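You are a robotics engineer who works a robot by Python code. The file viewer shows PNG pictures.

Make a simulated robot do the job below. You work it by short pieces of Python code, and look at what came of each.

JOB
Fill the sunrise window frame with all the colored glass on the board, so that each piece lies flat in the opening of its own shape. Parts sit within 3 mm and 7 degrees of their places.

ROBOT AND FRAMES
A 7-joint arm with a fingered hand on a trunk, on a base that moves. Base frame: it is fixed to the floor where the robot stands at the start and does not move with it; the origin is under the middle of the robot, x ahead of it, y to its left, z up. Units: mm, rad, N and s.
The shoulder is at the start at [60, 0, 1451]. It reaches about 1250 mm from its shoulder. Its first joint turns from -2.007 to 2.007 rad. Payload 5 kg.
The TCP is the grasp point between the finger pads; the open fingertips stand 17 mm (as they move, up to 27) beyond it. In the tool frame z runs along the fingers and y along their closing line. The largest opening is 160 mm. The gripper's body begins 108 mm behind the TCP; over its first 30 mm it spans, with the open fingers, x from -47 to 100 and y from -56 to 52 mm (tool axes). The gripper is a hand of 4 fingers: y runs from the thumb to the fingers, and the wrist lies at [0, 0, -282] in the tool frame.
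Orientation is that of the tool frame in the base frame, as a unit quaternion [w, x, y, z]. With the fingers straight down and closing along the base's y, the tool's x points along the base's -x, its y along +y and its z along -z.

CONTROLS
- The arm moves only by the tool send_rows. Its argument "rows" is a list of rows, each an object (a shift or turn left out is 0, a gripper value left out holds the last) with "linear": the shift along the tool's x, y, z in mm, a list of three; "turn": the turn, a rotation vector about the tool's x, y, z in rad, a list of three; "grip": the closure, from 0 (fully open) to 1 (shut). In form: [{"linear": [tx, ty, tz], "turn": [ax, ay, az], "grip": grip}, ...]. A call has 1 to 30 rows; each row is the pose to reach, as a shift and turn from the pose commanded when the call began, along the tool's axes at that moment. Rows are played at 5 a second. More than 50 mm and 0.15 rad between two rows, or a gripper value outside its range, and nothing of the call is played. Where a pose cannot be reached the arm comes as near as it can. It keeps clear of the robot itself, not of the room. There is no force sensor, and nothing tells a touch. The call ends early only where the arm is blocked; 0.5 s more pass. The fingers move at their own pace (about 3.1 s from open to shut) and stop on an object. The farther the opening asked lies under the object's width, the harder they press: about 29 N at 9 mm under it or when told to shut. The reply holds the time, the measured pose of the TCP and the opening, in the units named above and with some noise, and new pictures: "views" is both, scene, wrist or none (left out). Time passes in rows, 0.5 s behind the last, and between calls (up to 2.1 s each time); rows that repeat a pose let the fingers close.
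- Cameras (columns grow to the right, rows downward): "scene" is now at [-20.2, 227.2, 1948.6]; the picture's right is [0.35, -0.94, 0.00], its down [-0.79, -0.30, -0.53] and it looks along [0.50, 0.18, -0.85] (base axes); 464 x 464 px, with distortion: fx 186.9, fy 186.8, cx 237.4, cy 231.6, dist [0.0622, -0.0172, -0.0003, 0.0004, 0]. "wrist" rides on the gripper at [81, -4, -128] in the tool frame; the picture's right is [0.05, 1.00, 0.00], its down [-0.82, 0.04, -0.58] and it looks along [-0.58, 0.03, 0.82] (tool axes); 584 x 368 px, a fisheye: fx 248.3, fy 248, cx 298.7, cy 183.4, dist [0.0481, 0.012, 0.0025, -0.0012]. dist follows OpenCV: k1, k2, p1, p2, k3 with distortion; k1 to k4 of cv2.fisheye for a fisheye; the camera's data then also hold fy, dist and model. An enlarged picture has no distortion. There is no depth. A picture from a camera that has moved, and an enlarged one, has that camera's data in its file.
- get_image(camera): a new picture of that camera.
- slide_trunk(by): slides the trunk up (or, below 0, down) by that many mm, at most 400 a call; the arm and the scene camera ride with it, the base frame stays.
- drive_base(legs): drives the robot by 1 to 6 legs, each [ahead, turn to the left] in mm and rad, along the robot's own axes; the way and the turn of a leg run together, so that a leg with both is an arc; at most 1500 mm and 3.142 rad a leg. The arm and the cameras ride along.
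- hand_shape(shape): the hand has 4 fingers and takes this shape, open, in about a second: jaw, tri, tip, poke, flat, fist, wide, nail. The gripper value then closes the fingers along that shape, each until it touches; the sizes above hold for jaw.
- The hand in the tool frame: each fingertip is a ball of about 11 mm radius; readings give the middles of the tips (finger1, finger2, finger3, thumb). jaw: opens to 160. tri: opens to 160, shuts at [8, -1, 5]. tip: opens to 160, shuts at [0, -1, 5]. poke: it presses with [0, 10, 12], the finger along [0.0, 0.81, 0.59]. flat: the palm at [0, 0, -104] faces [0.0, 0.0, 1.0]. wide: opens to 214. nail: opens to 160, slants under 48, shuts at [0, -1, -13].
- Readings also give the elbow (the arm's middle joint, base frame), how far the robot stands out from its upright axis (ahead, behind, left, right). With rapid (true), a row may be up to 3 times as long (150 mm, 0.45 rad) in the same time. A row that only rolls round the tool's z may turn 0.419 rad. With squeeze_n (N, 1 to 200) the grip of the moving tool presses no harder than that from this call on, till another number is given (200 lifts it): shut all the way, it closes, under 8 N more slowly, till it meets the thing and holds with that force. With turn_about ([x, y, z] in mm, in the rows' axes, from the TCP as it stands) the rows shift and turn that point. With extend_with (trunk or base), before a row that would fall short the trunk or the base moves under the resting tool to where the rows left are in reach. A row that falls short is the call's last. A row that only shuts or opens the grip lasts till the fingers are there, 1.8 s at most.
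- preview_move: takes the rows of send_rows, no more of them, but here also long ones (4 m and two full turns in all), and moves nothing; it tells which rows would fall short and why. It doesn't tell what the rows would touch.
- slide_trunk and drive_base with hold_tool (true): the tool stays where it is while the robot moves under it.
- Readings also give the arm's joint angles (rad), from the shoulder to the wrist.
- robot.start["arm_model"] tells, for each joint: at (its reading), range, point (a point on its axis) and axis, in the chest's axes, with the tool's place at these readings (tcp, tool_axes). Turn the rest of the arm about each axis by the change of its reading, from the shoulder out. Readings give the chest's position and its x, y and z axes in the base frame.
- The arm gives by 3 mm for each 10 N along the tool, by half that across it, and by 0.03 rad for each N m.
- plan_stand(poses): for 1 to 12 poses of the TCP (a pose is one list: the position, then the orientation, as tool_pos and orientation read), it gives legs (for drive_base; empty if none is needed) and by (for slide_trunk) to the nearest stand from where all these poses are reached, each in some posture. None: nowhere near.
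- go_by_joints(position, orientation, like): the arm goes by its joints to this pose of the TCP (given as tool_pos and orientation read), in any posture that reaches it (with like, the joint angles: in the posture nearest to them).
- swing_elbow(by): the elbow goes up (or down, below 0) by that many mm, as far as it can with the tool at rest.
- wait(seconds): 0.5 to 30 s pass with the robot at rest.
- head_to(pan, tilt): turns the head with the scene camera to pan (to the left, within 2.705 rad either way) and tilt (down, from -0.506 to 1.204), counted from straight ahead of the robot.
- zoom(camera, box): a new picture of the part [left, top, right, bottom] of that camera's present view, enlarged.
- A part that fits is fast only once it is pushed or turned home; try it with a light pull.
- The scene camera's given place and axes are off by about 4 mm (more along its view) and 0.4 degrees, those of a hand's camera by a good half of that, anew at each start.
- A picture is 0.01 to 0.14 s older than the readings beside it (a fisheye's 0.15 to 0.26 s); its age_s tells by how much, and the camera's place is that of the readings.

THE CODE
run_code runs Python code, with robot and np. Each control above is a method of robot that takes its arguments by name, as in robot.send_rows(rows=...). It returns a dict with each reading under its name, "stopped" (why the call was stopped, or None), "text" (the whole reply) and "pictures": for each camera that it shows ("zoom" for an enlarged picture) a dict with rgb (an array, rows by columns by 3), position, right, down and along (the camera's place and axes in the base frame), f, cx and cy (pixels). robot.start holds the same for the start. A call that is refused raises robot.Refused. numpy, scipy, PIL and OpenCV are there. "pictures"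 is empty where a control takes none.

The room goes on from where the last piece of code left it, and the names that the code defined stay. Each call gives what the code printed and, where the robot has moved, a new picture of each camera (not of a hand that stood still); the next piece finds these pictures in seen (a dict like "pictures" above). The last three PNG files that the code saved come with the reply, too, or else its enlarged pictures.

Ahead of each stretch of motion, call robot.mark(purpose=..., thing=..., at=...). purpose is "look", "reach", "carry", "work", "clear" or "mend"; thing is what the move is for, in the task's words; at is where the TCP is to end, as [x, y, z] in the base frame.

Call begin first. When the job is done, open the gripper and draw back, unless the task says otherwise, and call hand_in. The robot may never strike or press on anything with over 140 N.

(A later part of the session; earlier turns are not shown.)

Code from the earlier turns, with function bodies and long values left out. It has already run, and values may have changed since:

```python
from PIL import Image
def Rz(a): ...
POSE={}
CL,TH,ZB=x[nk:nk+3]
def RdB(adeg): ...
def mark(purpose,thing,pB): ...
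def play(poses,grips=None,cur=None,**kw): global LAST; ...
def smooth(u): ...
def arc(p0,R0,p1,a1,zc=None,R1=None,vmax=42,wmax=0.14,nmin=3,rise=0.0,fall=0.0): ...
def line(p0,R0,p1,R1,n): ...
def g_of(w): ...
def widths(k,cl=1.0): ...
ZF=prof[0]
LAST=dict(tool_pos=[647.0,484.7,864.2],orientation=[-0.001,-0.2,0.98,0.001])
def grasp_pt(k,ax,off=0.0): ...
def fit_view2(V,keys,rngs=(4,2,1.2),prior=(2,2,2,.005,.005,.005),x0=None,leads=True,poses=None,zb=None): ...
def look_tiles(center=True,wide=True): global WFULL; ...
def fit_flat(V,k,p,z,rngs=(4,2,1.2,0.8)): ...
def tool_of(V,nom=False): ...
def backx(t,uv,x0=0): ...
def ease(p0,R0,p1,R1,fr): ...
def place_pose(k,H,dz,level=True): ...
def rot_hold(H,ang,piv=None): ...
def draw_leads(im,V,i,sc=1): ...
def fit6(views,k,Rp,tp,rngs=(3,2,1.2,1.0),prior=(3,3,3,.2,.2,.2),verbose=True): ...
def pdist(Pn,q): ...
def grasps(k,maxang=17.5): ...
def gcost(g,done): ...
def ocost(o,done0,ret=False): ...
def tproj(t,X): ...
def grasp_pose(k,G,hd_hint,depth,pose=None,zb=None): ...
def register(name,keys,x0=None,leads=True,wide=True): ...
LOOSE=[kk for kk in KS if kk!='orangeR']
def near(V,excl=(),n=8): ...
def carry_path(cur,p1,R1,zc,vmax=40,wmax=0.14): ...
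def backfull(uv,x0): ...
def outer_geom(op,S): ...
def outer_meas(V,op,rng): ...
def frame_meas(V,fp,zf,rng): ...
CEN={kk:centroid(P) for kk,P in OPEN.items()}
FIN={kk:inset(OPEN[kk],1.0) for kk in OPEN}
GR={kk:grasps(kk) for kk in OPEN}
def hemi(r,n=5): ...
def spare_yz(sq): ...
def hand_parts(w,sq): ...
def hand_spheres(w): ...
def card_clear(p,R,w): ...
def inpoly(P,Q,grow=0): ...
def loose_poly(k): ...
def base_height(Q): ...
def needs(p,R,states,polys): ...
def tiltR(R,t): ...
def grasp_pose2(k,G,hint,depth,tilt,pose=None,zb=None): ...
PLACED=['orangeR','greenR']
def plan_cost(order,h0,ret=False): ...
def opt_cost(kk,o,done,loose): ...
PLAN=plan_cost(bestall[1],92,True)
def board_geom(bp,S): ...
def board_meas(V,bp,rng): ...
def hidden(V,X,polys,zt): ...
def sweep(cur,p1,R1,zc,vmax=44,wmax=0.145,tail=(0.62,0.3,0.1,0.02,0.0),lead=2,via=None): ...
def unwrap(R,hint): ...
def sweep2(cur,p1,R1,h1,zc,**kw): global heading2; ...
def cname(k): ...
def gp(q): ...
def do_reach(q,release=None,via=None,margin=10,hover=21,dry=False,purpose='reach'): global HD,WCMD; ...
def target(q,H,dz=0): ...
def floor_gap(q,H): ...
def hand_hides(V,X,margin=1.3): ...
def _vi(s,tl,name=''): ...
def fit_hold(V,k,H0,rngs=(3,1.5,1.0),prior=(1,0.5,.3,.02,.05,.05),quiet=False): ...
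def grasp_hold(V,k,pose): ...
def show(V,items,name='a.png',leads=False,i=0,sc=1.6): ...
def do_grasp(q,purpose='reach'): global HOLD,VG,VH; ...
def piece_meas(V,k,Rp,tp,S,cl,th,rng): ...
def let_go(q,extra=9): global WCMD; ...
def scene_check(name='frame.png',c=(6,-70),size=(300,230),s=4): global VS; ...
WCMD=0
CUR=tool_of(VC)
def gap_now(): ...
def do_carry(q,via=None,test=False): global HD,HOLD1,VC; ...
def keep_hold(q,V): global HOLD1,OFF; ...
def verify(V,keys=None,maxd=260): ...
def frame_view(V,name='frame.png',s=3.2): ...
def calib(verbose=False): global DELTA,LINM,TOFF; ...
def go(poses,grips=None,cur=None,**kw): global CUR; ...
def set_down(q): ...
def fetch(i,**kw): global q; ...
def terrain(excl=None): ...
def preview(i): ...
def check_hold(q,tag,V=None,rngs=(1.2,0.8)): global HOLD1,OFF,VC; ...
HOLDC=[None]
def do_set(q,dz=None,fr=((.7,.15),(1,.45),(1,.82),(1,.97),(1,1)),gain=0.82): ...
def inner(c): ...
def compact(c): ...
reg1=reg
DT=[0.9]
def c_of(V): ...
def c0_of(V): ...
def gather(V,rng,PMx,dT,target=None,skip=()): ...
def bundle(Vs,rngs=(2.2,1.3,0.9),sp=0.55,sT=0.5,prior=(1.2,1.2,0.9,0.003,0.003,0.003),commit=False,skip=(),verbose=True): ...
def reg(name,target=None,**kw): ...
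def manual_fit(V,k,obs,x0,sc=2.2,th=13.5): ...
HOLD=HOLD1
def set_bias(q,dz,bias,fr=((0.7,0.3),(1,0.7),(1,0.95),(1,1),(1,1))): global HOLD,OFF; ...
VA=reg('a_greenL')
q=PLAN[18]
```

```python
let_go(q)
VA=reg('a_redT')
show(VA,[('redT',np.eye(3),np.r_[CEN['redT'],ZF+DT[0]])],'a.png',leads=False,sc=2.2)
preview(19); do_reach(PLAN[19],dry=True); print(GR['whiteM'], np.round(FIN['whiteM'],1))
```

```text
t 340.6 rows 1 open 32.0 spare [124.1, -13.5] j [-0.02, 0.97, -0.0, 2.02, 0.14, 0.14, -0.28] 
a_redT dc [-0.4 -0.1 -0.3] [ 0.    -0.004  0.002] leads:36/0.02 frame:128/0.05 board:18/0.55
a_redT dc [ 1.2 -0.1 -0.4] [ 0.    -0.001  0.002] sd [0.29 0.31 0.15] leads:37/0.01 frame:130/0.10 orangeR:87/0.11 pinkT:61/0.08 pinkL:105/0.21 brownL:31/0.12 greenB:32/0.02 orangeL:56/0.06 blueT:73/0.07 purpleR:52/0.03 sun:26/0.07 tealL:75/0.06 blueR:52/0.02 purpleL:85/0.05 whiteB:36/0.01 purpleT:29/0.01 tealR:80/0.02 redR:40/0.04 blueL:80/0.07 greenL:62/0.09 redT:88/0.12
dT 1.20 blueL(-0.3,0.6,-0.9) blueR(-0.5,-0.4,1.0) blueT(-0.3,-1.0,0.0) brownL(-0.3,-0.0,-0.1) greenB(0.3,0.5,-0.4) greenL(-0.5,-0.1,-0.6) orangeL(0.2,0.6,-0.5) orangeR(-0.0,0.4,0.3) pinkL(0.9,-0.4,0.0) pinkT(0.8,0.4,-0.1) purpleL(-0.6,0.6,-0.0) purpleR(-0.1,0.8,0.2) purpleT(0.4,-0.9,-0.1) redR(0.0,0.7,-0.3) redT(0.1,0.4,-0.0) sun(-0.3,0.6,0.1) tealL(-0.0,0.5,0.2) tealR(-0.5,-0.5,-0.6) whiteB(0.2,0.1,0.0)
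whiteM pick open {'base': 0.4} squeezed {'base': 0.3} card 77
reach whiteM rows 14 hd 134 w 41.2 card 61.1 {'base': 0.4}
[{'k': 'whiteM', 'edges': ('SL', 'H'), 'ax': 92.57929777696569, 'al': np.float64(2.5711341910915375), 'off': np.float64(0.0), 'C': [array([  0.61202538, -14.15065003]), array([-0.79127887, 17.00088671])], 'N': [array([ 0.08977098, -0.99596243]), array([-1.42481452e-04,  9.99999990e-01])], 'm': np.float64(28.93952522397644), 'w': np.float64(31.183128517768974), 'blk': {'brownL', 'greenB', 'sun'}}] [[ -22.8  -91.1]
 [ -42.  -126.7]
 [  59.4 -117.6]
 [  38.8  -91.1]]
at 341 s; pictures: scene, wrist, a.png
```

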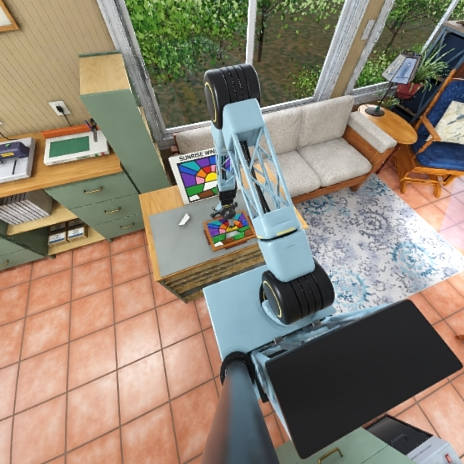

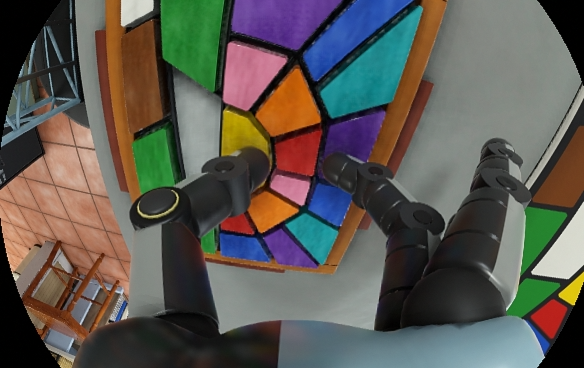

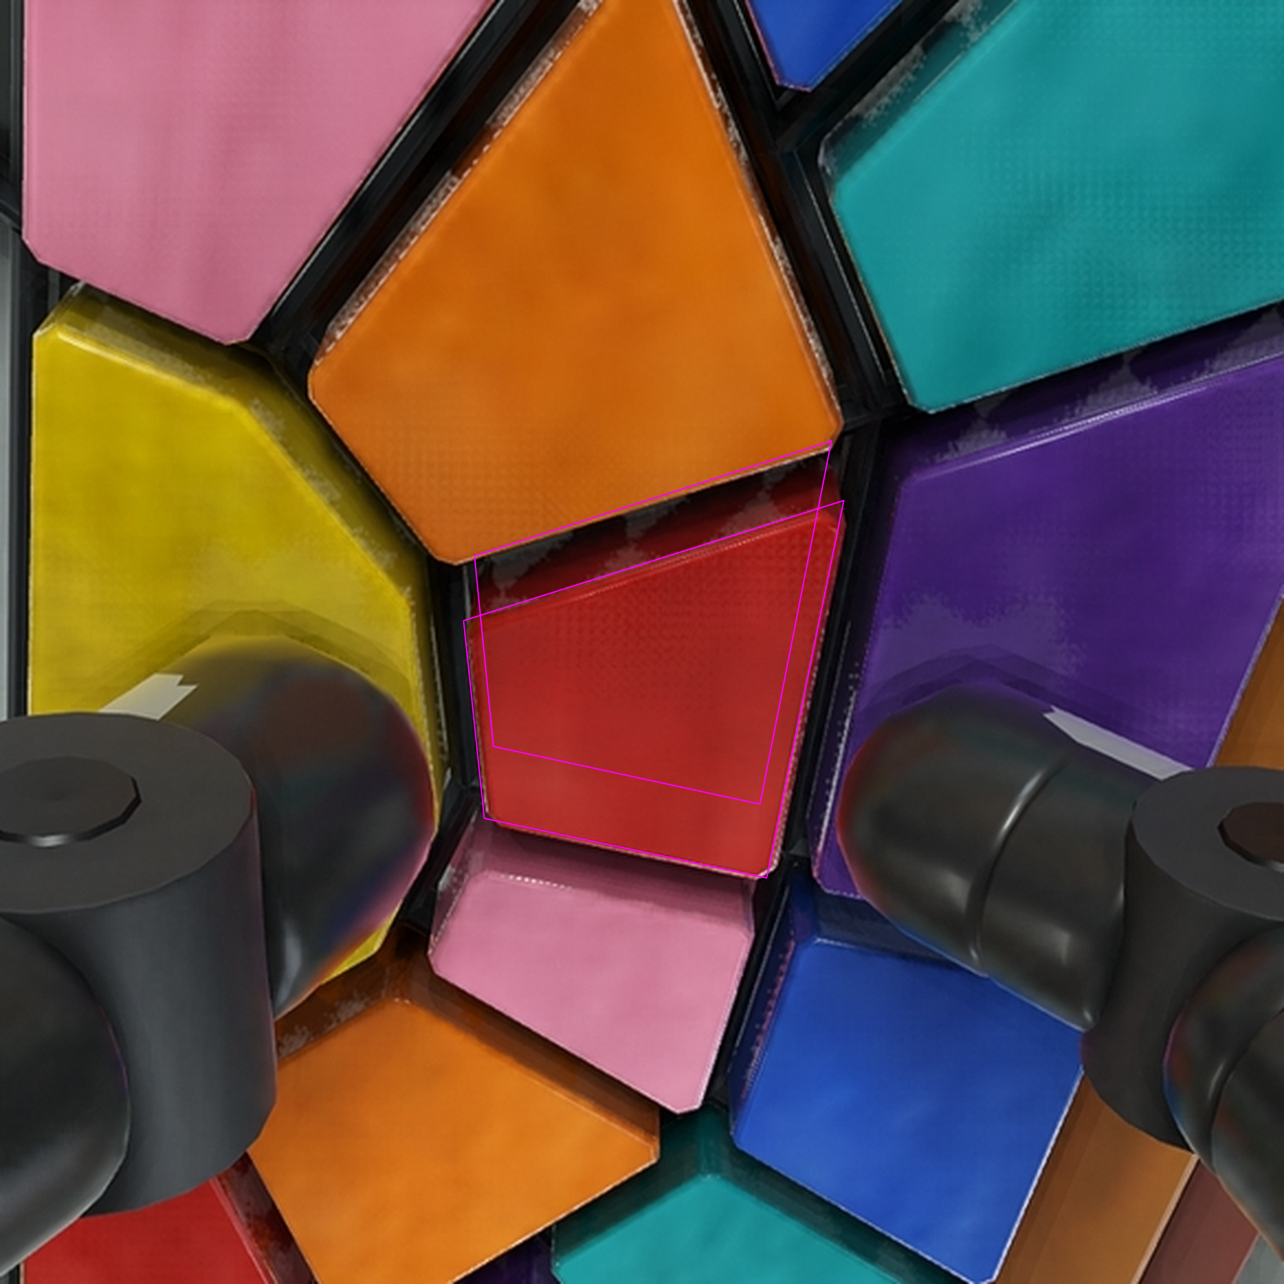

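```python
bundle([VA],commit=True,verbose=False)
q=PLAN[19]; q['depth']=9.4
do_reach(q)
VH=reg('h_whiteM','whiteM')
pt,Rt=tool_of(VH); res=fit_flat(VH,'whiteM',POSE['whiteM'],ZB); print(pt-CUR[0], res, POSE['whiteM'])
show(VH,[('whiteM',Rz(res[0][2]),np.r_[res[0][:2],ZB])],'hover.png',sc=1.6)
```

```text
reach whiteM rows 14 hd 134 w 41.2 card 61.1 {'base': 0.4}
t 343.7 rows 14 open 40.1 spare [124.1, -13.5] j [-0.33, 1.09, 0.04, 1.57, -0.04, 0.47, -0.41] 
h_whiteM dc [-0.  -0.3 -0.3] [ 0.002 -0.001 -0.   ] frame:7/0.02 board:12/0.04
[ 0.61857015 -1.23899507  0.40901209] (array([-238.16772956,   96.10142904,    3.86402974]), 1.0, 0.09891101800264224) [-237.91893804   96.51772047    3.86558195]
at 344 s; pictures: scene, wrist, hover.png
```

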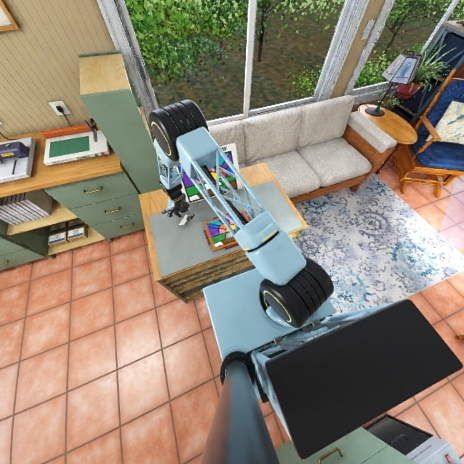

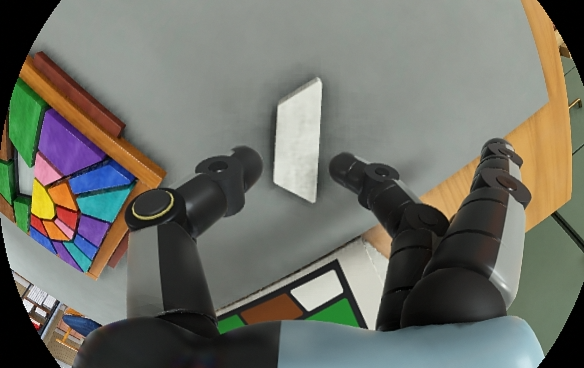

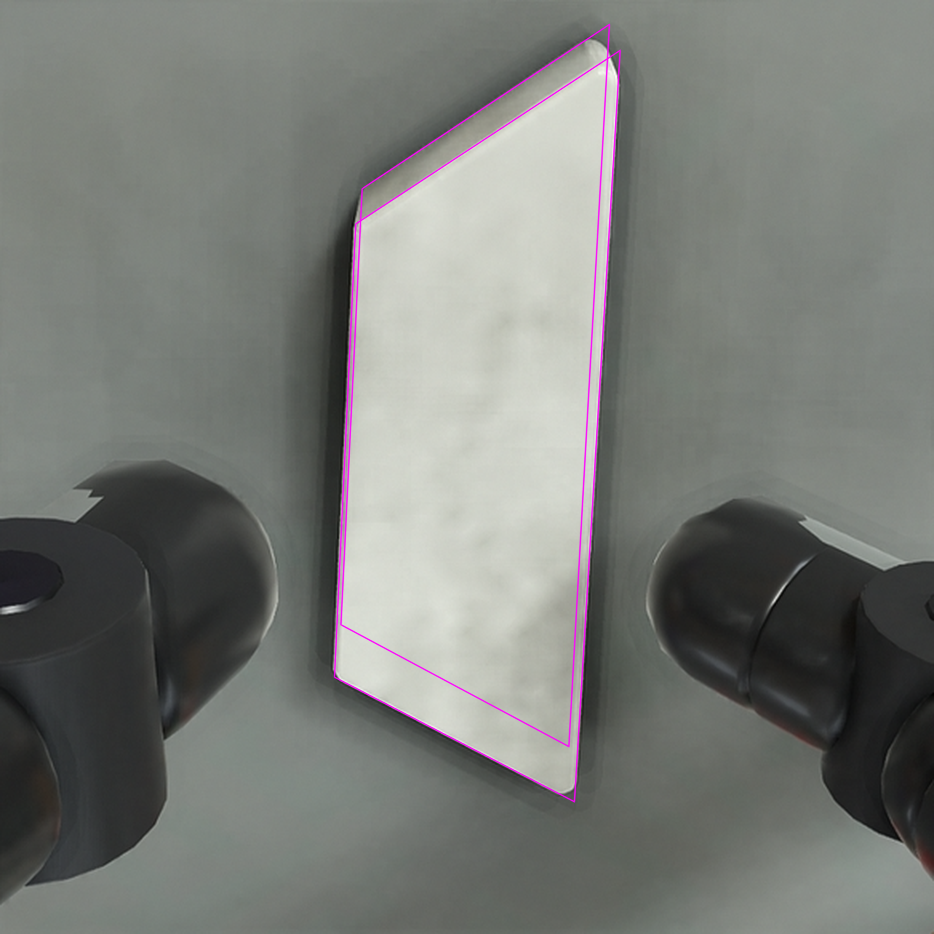

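```python
do_grasp(q); do_carry(q); frame_view(VC); print(floor_gap(q,HOLD1))
```

```text
h_whiteM dc [-0.  -0.3 -0.3] [ 0.002 -0.001 -0.   ] frame:7/0.02 board:12/0.03
piece moved [-0.3 -0.4] -0.1 seen 1.0 res 0.1
hover err [ 0.6 -1.2  0.4]
t 346.1 rows 6 open 26.4 spare [110.8, -4.5] j [-0.34, 1.13, 0.03, 1.54, -0.01, 0.45, -0.43] 
g_whiteM dc [0.  0.1 0.1] [ 0. -0.  0.] board:7/0.01
hold: d [-0.18 -0.23 -0.  ] [-0.  0.  0.] bias 0.19 [25, 59, 20, 25] res 0.023
grasp err [ 0.4 -0.2 -0.1] depth 9.5 gap 26.2 of 31.2 piece moved [ 0.3 -0. ] -0.0 seen 0.84 res 0.02
carry whiteM rows 26 card 77.9 {'base': 3.2, 'brownL': 0.0, 'greenB': 13.2, 'sun': 13.8}
t 351.8 rows 26 open 26.3 spare [93.8, 5.4] j [0.01, 0.95, 0.02, 2.19, -1.25, -0.0, -1.94] 
c_whiteM dc [-0.3  1.5  0.4] [-0.01   0.    -0.001] leads:21/0.05 frame:111/0.05 board:21/0.28
c_whiteM dc [-1.1 -0.6 -0.3] [-0.001 -0.001 -0.   ] sd [0.28 0.38 0.18] leads:17/0.60 frame:110/0.07 orangeR:87/0.02 greenR:94/0.09 pinkT:31/0.02 pinkL:29/0.08 greenB:40/0.03 blueT:80/0.02 purpleR:42/0.06 sun:17/0.03 blueR:27/0.03 purpleL:39/0.02 whiteB:78/0.01 purpleT:64/0.04 tealR:55/0.02 redR:88/0.07 greenL:84/0.07 redT:77/0.08
dT 1.20 blueR(-0.4,-0.2,1.0) blueT(0.0,-1.1,-0.2) greenB(0.5,0.4,-0.6) greenL(0.0,-0.3,-0.5) greenR(-0.4,-0.6,-0.2) orangeR(-0.0,0.5,0.2) pinkL(0.1,-0.3,0.1) pinkT(0.4,0.4,-0.1) purpleL(-0.4,0.6,0.0) purpleR(-0.1,0.8,-0.0) purpleT(0.7,-1.0,-0.2) redR(-0.0,0.9,-0.5) redT(0.8,0.4,0.6) sun(-0.3,0.6,0.0) tealR(-0.5,-0.7,-0.7) whiteB(0.3,0.2,-0.0)
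hold: d [-0.25  0.59 -0.04] [-0.     0.029 -0.008] bias 0.75 [25, 46, 20, 26] res 0.057
tool err [-0.5 -1.9 -1.6] | piece off [-0.4  -2.4  16.29] rot [ 0.013 -0.033  0.003] overlap 1.49 low 14.4 seen 0.76
(13.848068490244145, {'base': 3.227011216626579, 'brownL': 0.04806849024407711, 'greenB': 13.248068490244123, 'sun': 13.848068490244145})
at 352 s; pictures: scene, wrist, grasp.png, c_.png, frame.png
```

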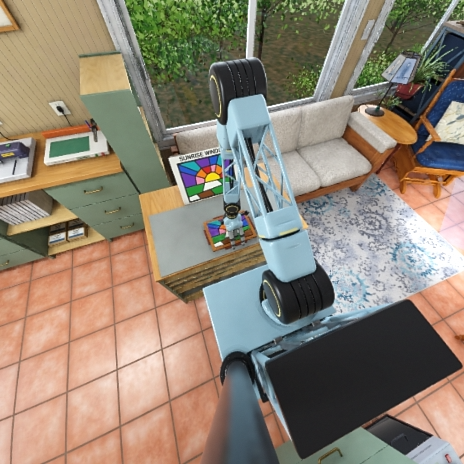

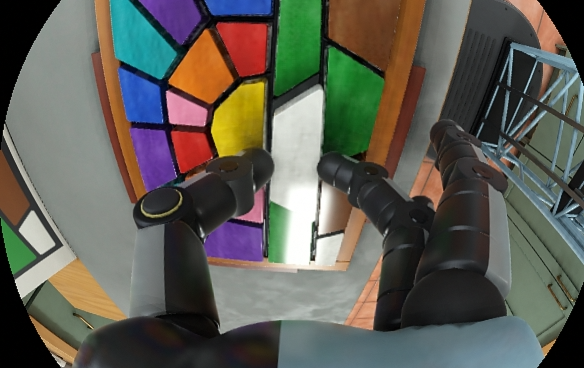

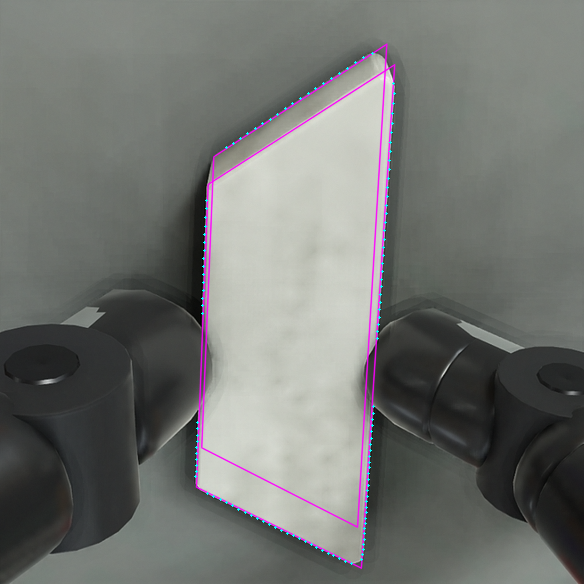

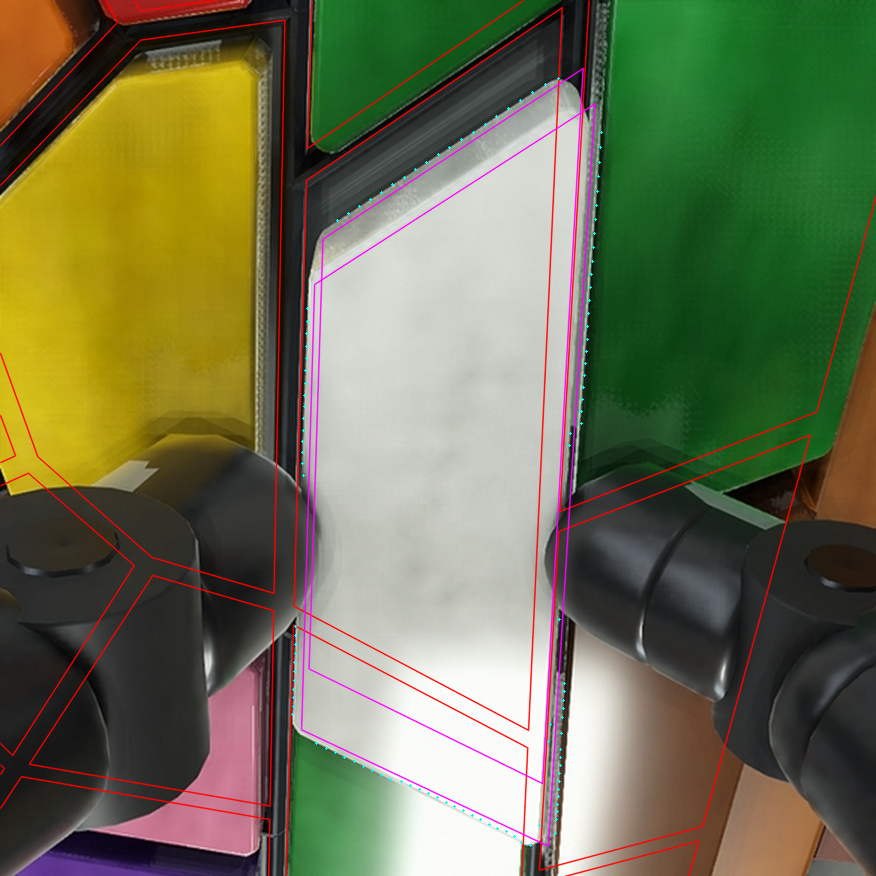

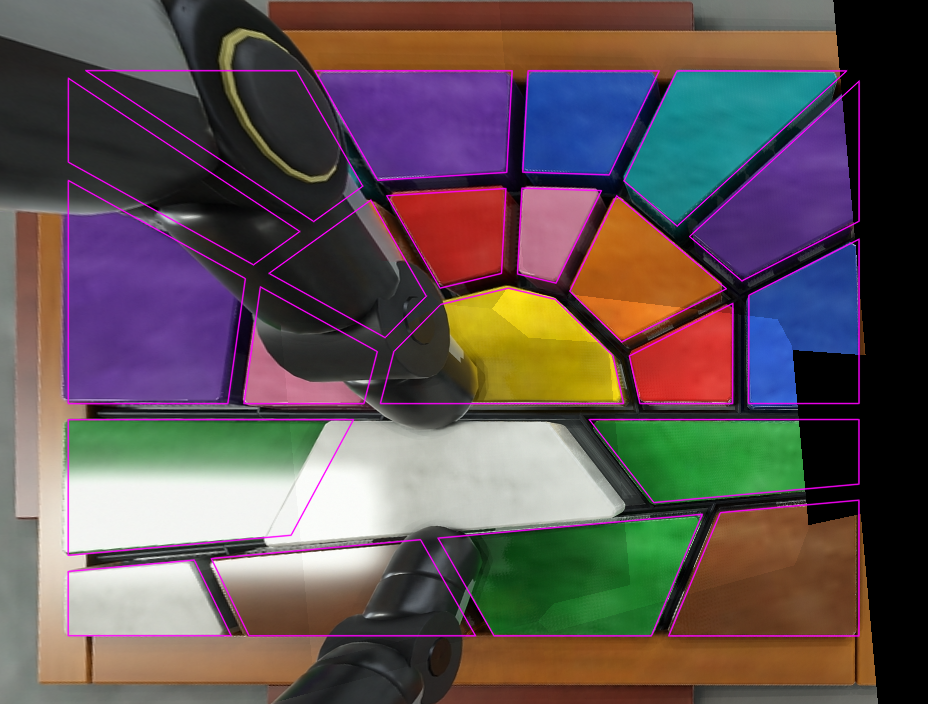

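```python
keep_hold(q,VC); HOLDC[0]=HOLD
HG=HOLD
print(floor_gap(q,HOLD1))
set_bias(q,14.6,(0.0,-0.25),fr=((0.7,0.2),(1,0.6),(1,0.95),(1,1),(1,1)))
HOLD=HG; keep_hold(q,VC)
pt,Rt=tool_of(VC)
show(VC,[(q['k'],Rt@HOLD[0],pt+Rt@HOLD[1])],'s2.png',leads=True,sc=1.8)
```

```text
with the grasp hold: off [-0.49 -1.81 16.24] [ 0.012 -0.004 -0.005] overlap 1.04 low 15.8
(13.80207249013381, {'base': 3.2022050767128576, 'brownL': 0.002072490133741667, 'greenB': 13.202072490133787, 'sun': 13.80207249013381})
set whiteM dz 14.6
t 352.9 rows 5 open 26.3 spare [93.8, 5.4] j [0.02, 0.95, 0.03, 2.19, -1.26, 0.0, -1.95] 
s_whiteM dc [1.9 6.6 1.7] [-0.029  0.001 -0.002] leads:62/0.05 frame:105/0.07 board:27/0.67
s_whiteM dc [-1.3  0.   0.1] [ 0.    -0.001 -0.001] sd [0.27 0.36 0.17] leads:43/1.20 frame:109/0.07 orangeR:87/0.05 greenR:94/0.07 pinkT:30/0.02 pinkL:31/0.09 brownL:12/0.10 greenB:64/0.03 blueT:80/0.03 purpleR:41/0.04 sun:16/0.02 blueR:25/0.04 purpleL:40/0.02 whiteB:78/0.02 purpleT:64/0.03 tealR:55/0.02 redR:88/0.07 greenL:92/0.12 redT:67/0.08
dT 1.20 blueR(-0.5,-0.2,0.9) blueT(0.0,-1.1,-0.1) brownL(-0.1,0.0,-0.0) greenB(0.5,0.4,-0.5) greenL(0.0,-0.3,-0.4) greenR(-0.5,-0.6,-0.2) orangeR(0.0,0.4,0.2) pinkL(0.1,-0.3,-0.0) pinkT(0.5,0.3,-0.1) purpleL(-0.4,0.6,0.0) purpleR(-0.1,0.8,0.1) purpleT(0.7,-1.0,-0.2) redR(-0.1,0.8,-0.4) redT(0.7,0.4,0.3) sun(-0.3,0.5,0.0) tealR(-0.5,-0.7,-0.7) whiteB(0.3,0.2,-0.1)
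hold: d [ 0.07 -0.15  0.05] [ 0.002  0.007 -0.001] bias 0.15 [25, 57, 20, 25] res 0.038
tool err [-0.1  0.8  0.4] | piece off [-0.06  0.73 15.02] rot [ 0.013 -0.005  0.003] overlap -0.17 low 14.5 seen 0.83
with the grasp hold: off [-0.05  0.58 15.01] [ 0.013 -0.005  0.003] overlap -0.31 low 14.5
at 353 s; pictures: scene, wrist, s_.png, s2.png
```

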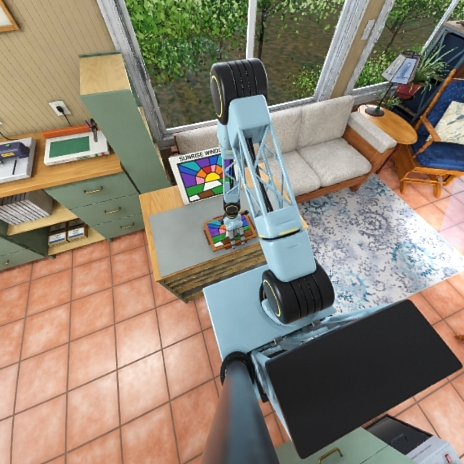

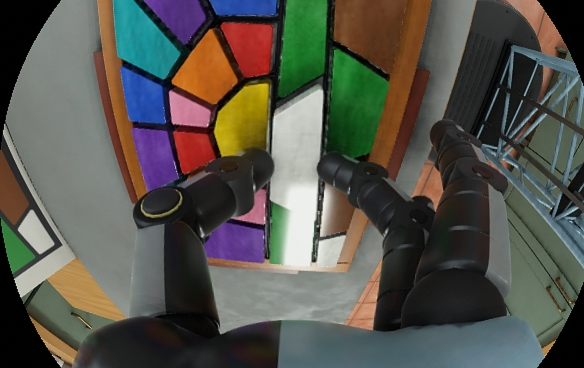

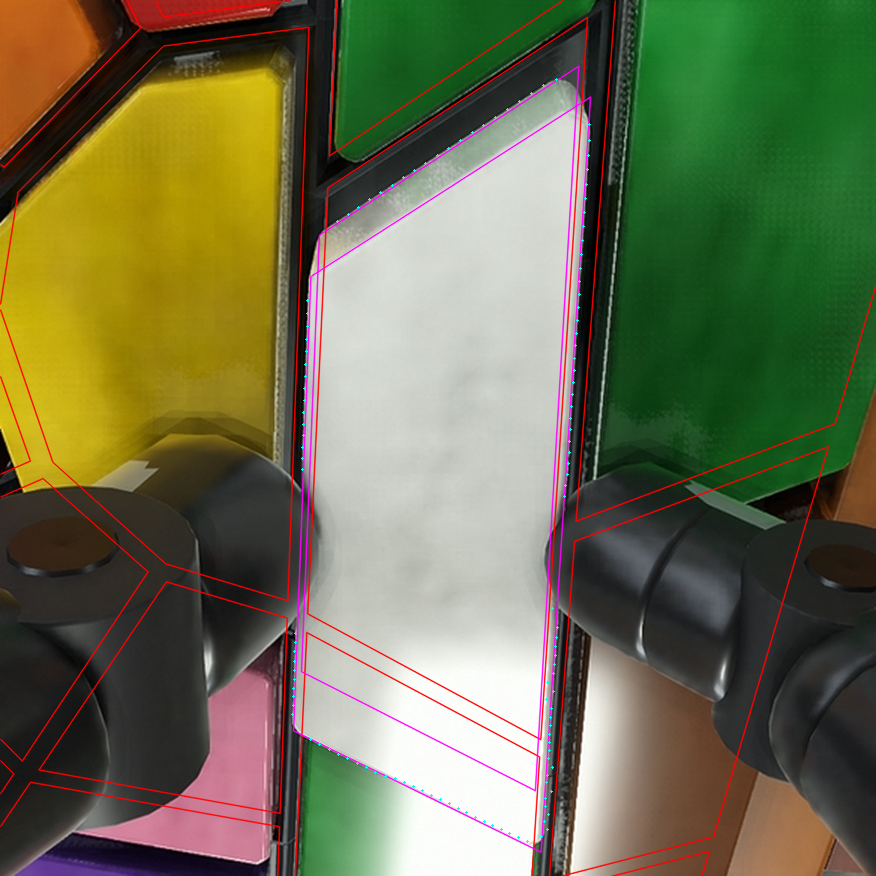

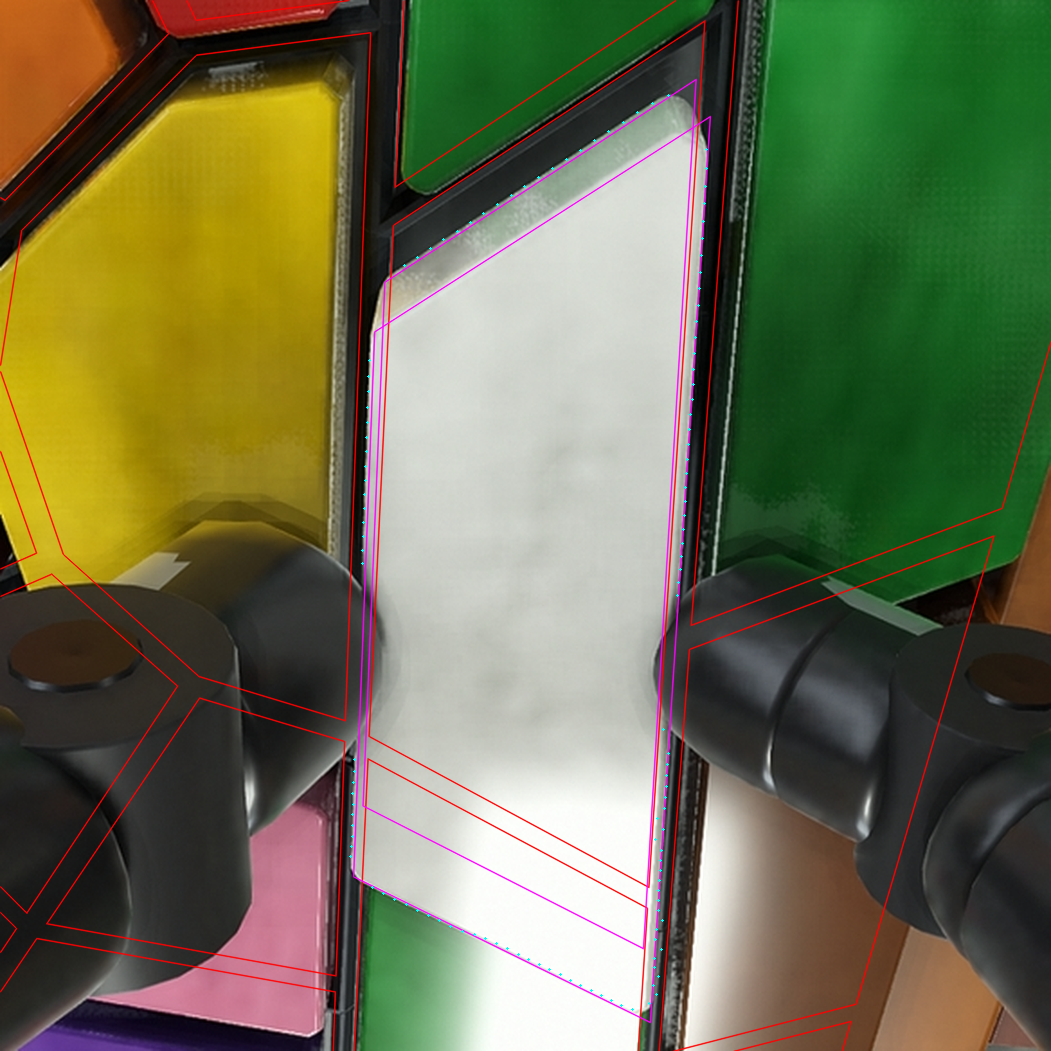

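```python
let_go(q)
VA=reg('a_whiteM')
show(VA,[('whiteM',np.eye(3),np.r_[CEN['whiteM'],ZF+DT[0]])],'a.png',leads=False,sc=1.8)
```

```text
t 354.2 rows 1 open 33.9 spare [122.8, -12.9] j [0.01, 0.95, 0.03, 2.19, -1.26, 0.0, -1.95] 
a_whiteM dc [-0.4  0.1  0.1] [ 0.     0.001 -0.001] frame:109/0.04 board:22/0.76
a_whiteM dc [-1.2 -0.2  0. ] [ 0.001 -0.001 -0.001] sd [0.27 0.36 0.17] frame:110/0.06 orangeR:87/0.06 greenR:95/0.08 pinkT:30/0.02 pinkL:37/0.06 brownL:12/0.20 greenB:63/0.04 blueT:80/0.04 purpleR:41/0.03 sun:16/0.02 blueR:26/0.03 purpleL:42/0.02 whiteB:78/0.03 purpleT:46/0.01 tealR:55/0.03 redR:88/0.06 greenL:95/0.12 redT:41/0.08 whiteM:130/0.18
dT 1.24 blueR(-0.5,-0.3,0.9) blueT(0.1,-1.1,-0.1) brownL(-0.1,0.1,-0.0) greenB(0.6,0.4,-0.5) greenL(0.1,-0.4,-0.5) greenR(-0.5,-0.7,-0.2) orangeR(0.1,0.3,0.2) pinkL(0.2,-0.3,0.1) pinkT(0.4,0.2,-0.1) purpleL(-0.3,0.6,0.1) purpleR(-0.1,0.7,0.1) purpleT(0.6,-1.1,-0.1) redR(-0.1,0.7,-0.4) redT(0.1,0.3,0.3) sun(-0.3,0.5,0.0) tealR(-0.5,-0.8,-0.7) whiteB(0.5,0.2,-0.1) whiteM(0.1,0.6,0.1)
at 354 s; pictures: scene, wrist, a.png
```

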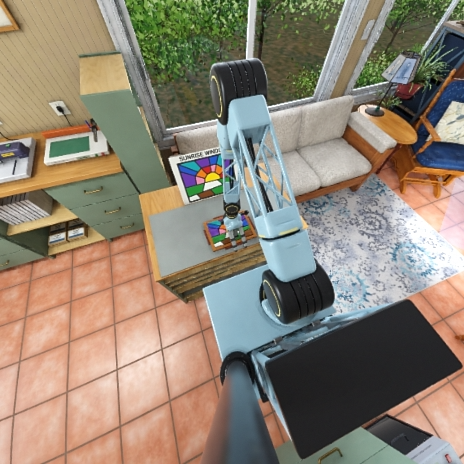

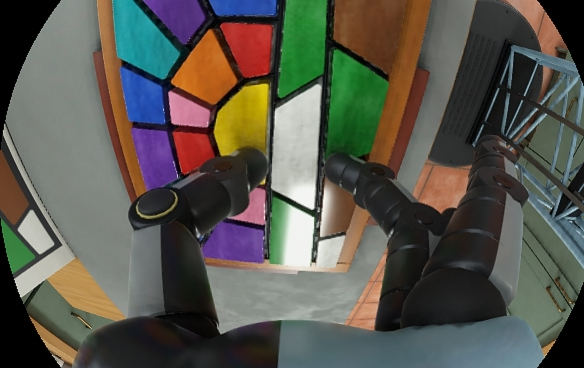

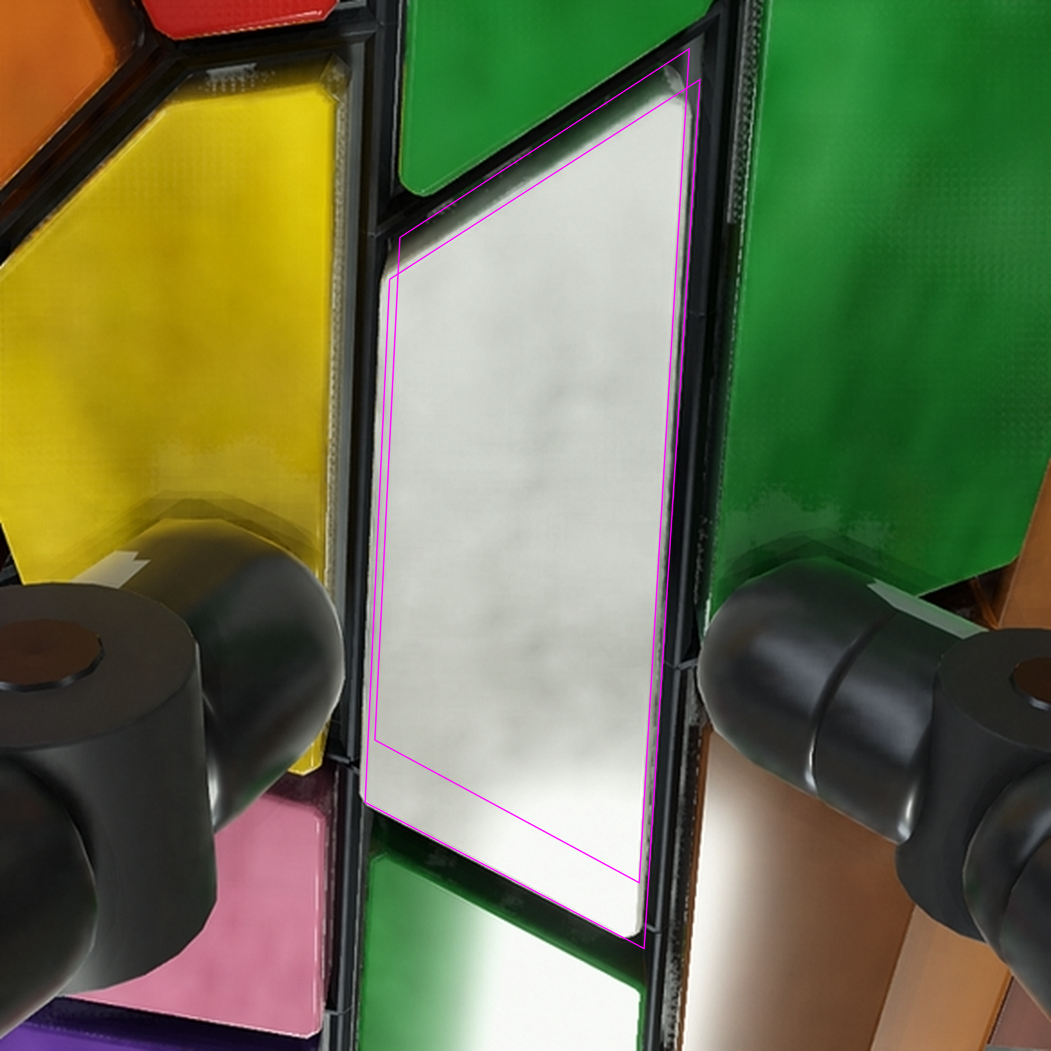

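```python
bundle([VA],commit=True,verbose=False)
p0_,R0_=CUR[0].copy(),CUR[1].copy()
pE=np.array([195.,-70.,ZF+205])
fz=[0.04,0.14,0.30,0.48,0.66,0.81,0.92,0.98,1.0]; fx=[0,0.01,0.08,0.22,0.42,0.63,0.82,0.95,1.0]
path=[(np.r_[p0_[:2]+(pE-p0_)[:2]*a,p0_[2]+(pE-p0_)[2]*b],Rz(np.radians(-12)*a)@R0_) for a,b in zip(fx,fz)]
g0=g_of(WCMD); grips=[g0,g0,g0*0.8,g0*0.6,g0*0.4,g0*0.2,0,0,0]
print(np.round([np.linalg.norm(b[0]-a[0]) for a,b in zip([(p0_,R0_)]+path,path)]),g0)
mark('clear','sunrise window frame',pE)
go(path,grips,cur=CUR)
print(LAST['opening'])
```

```text
[ 7. 17. 30. 41. 49. 47. 41. 27. 10.] 0.78
t 356.6 rows 9 open 101.8 spare [124.7, -15.3] j [0.76, 0.72, 0.51, 2.1, -0.68, 0.49, -2.74] 
101.8
at 357 s; pictures: scene, wrist
```

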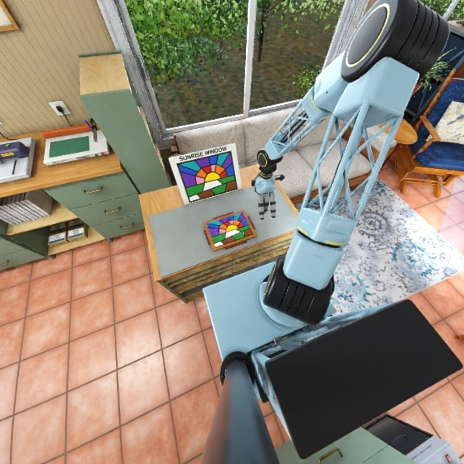

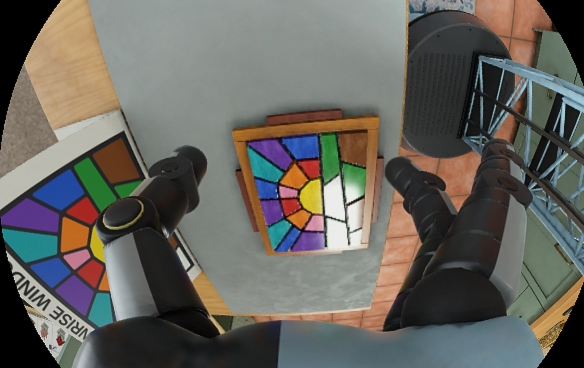

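```python
VE=reg1('e_final')
PMx,dT=bundle([VE],prior=(2,2,2,0.005,0.005,0.005))
print(len(PLACED),len(set(PLACED)),len(FIN),LOOSE)
print({k:(np.round(v[:2],1).tolist(),round(float(np.degrees(v[2])),1)) for k,v in PMx.items()})
print('max',max(np.linalg.norm(v[:2]) for v in PMx.values()), max(abs(np.degrees(v[2])) for v in PMx.values()))
frame_view(VE)
z1=robot.zoom(camera='scene',box=[192,194,268,270])['pictures']['zoom']['rgb']
z2=robot.zoom(camera='scene',box=[130,130,320,320])['pictures']['zoom']['rgb']
Image.fromarray(z1).resize((928,928),Image.LANCZOS).save('z1.png'); Image.fromarray(z2).resize((928,928),Image.LANCZOS).save('z2.png')
```

```text
e_final dc [-1.  -0.2  1.2] [-0.001  0.001  0.002] frame:143/0.11 board:169/0.32
e_final dc [-1.2 -1.3  0.9] [0.001 0.001 0.001] sd [0.63 0.86 0.49] frame:143/0.07 orangeR:59/0.09 greenR:61/0.04 pinkT:36/0.11 brownR:25/0.44 greenB:37/0.03 blueT:80/0.06 purpleR:58/0.05 sun:80/0.05 blueR:63/0.11 tealR:67/0.03 redR:85/0.12
dT 1.62 blueR(-0.5,-0.5,1.3) blueT(0.6,-1.0,-0.0) brownR(-0.4,0.2,0.3) greenB(0.3,0.7,-0.5) greenR(-0.3,-0.6,-0.0) orangeR(0.2,0.6,0.2) pinkT(0.4,0.6,0.2) purpleR(-0.2,0.5,-0.2) redR(-0.0,0.6,-0.3) sun(-0.5,0.3,0.2) tealR(-0.1,-0.6,-0.7)
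22 22 22 []
{'purpleL': ([-0.3, 0.6], 0.1), 'blueL': ([-0.3, 0.6], -0.9), 'tealL': ([-0.0, 0.5], 0.2), 'purpleT': ([0.6, -1.1], -0.1), 'blueT': ([0.6, -1.0], -0.0), 'tealR': ([-0.1, -0.6], -0.7), 'purpleR': ([-0.2, 0.5], -0.2), 'blueR': ([-0.5, -0.5], 1.3), 'pinkL': ([0.2, -0.3], 0.1), 'orangeL': ([0.2, 0.6], -0.5), 'redT': ([0.1, 0.3], 0.3), 'pinkT': ([0.4, 0.6], 0.2), 'orangeR': ([0.2, 0.6], 0.2), 'redR': ([-0.0, 0.6], -0.3), 'sun': ([-0.5, 0.3], 0.2), 'greenL': ([0.1, -0.4], -0.5), 'whiteM': ([0.1, 0.6], 0.1), 'greenR': ([-0.3, -0.6], -0.0), 'whiteB': ([0.5, 0.2], -0.1), 'brownL': ([-0.1, 0.1], -0.0), 'greenB': ([0.3, 0.7], -0.5), 'brownR': ([-0.4, 0.2], 0.3)}
max 1.239799627299134 1.3113803121036345
at 357 s; pictures: frame.png, z1.png, z2.png
```

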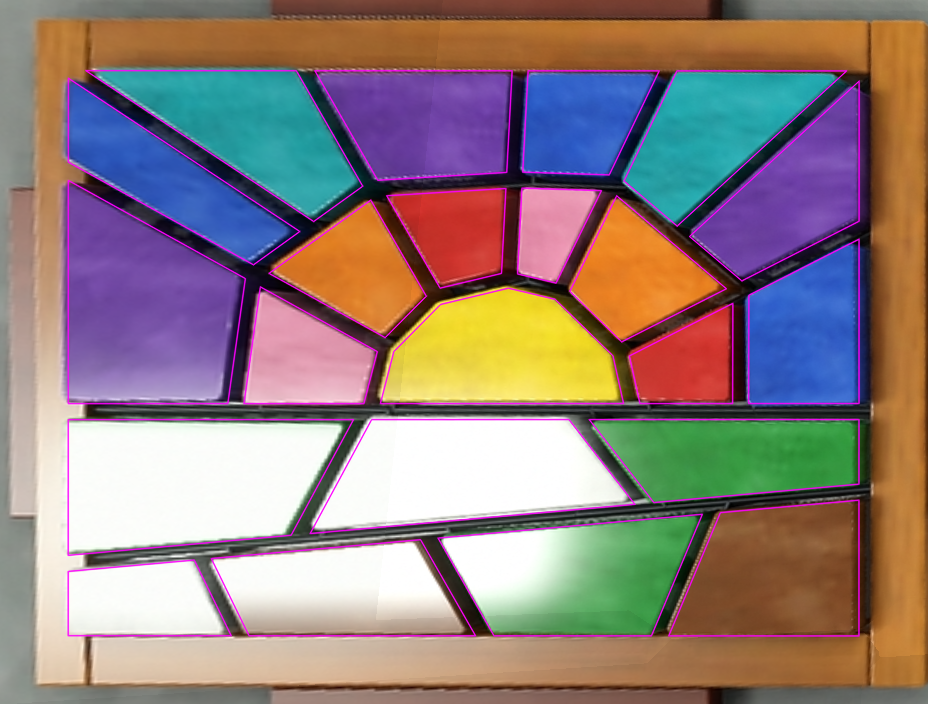

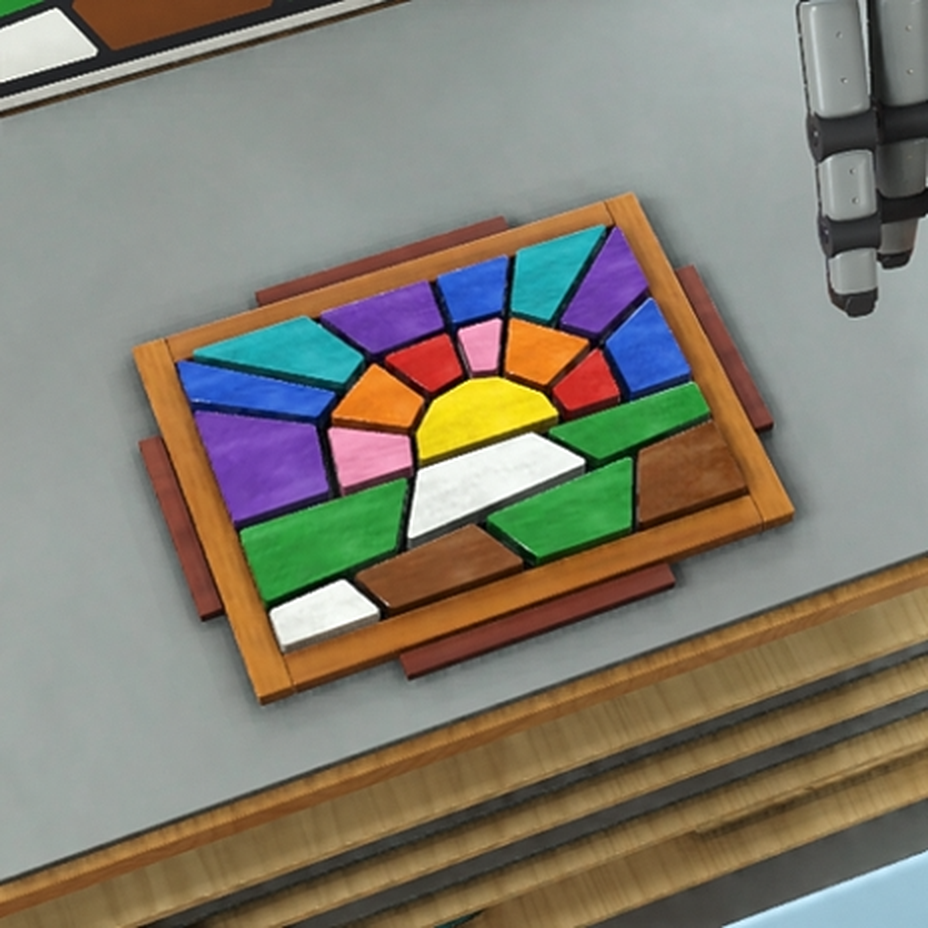

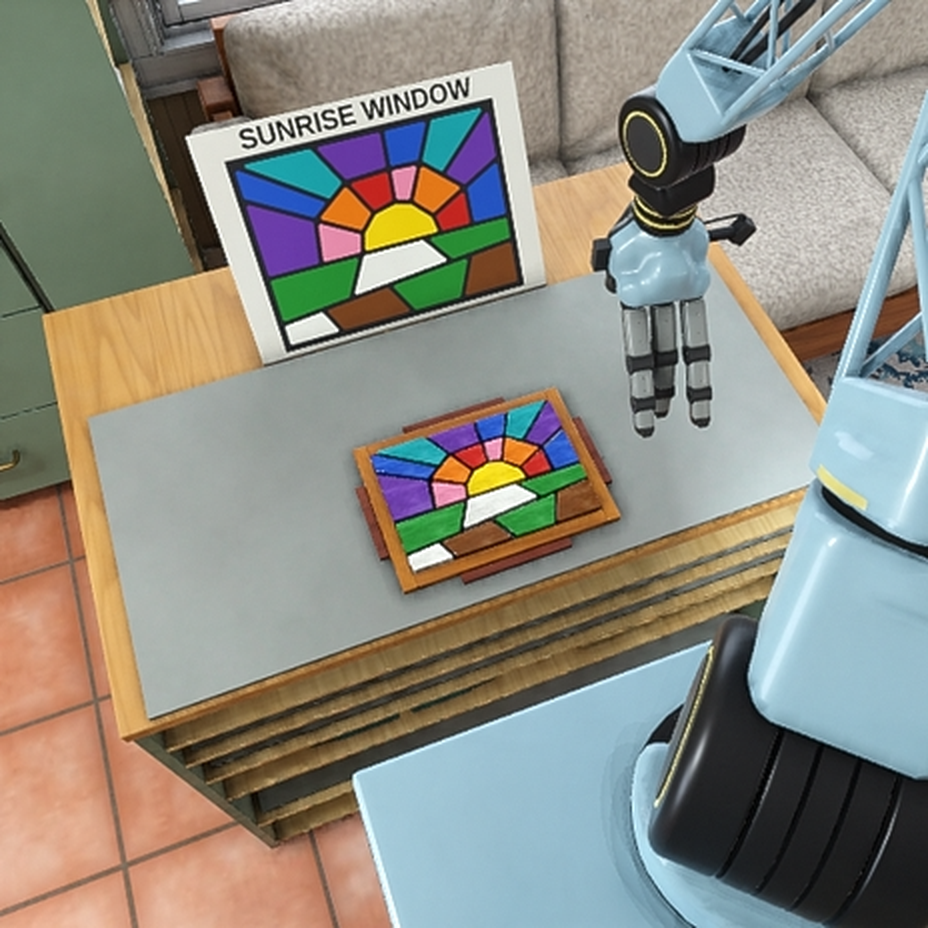

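Request:
hand_in()

```text
Handed in.
```

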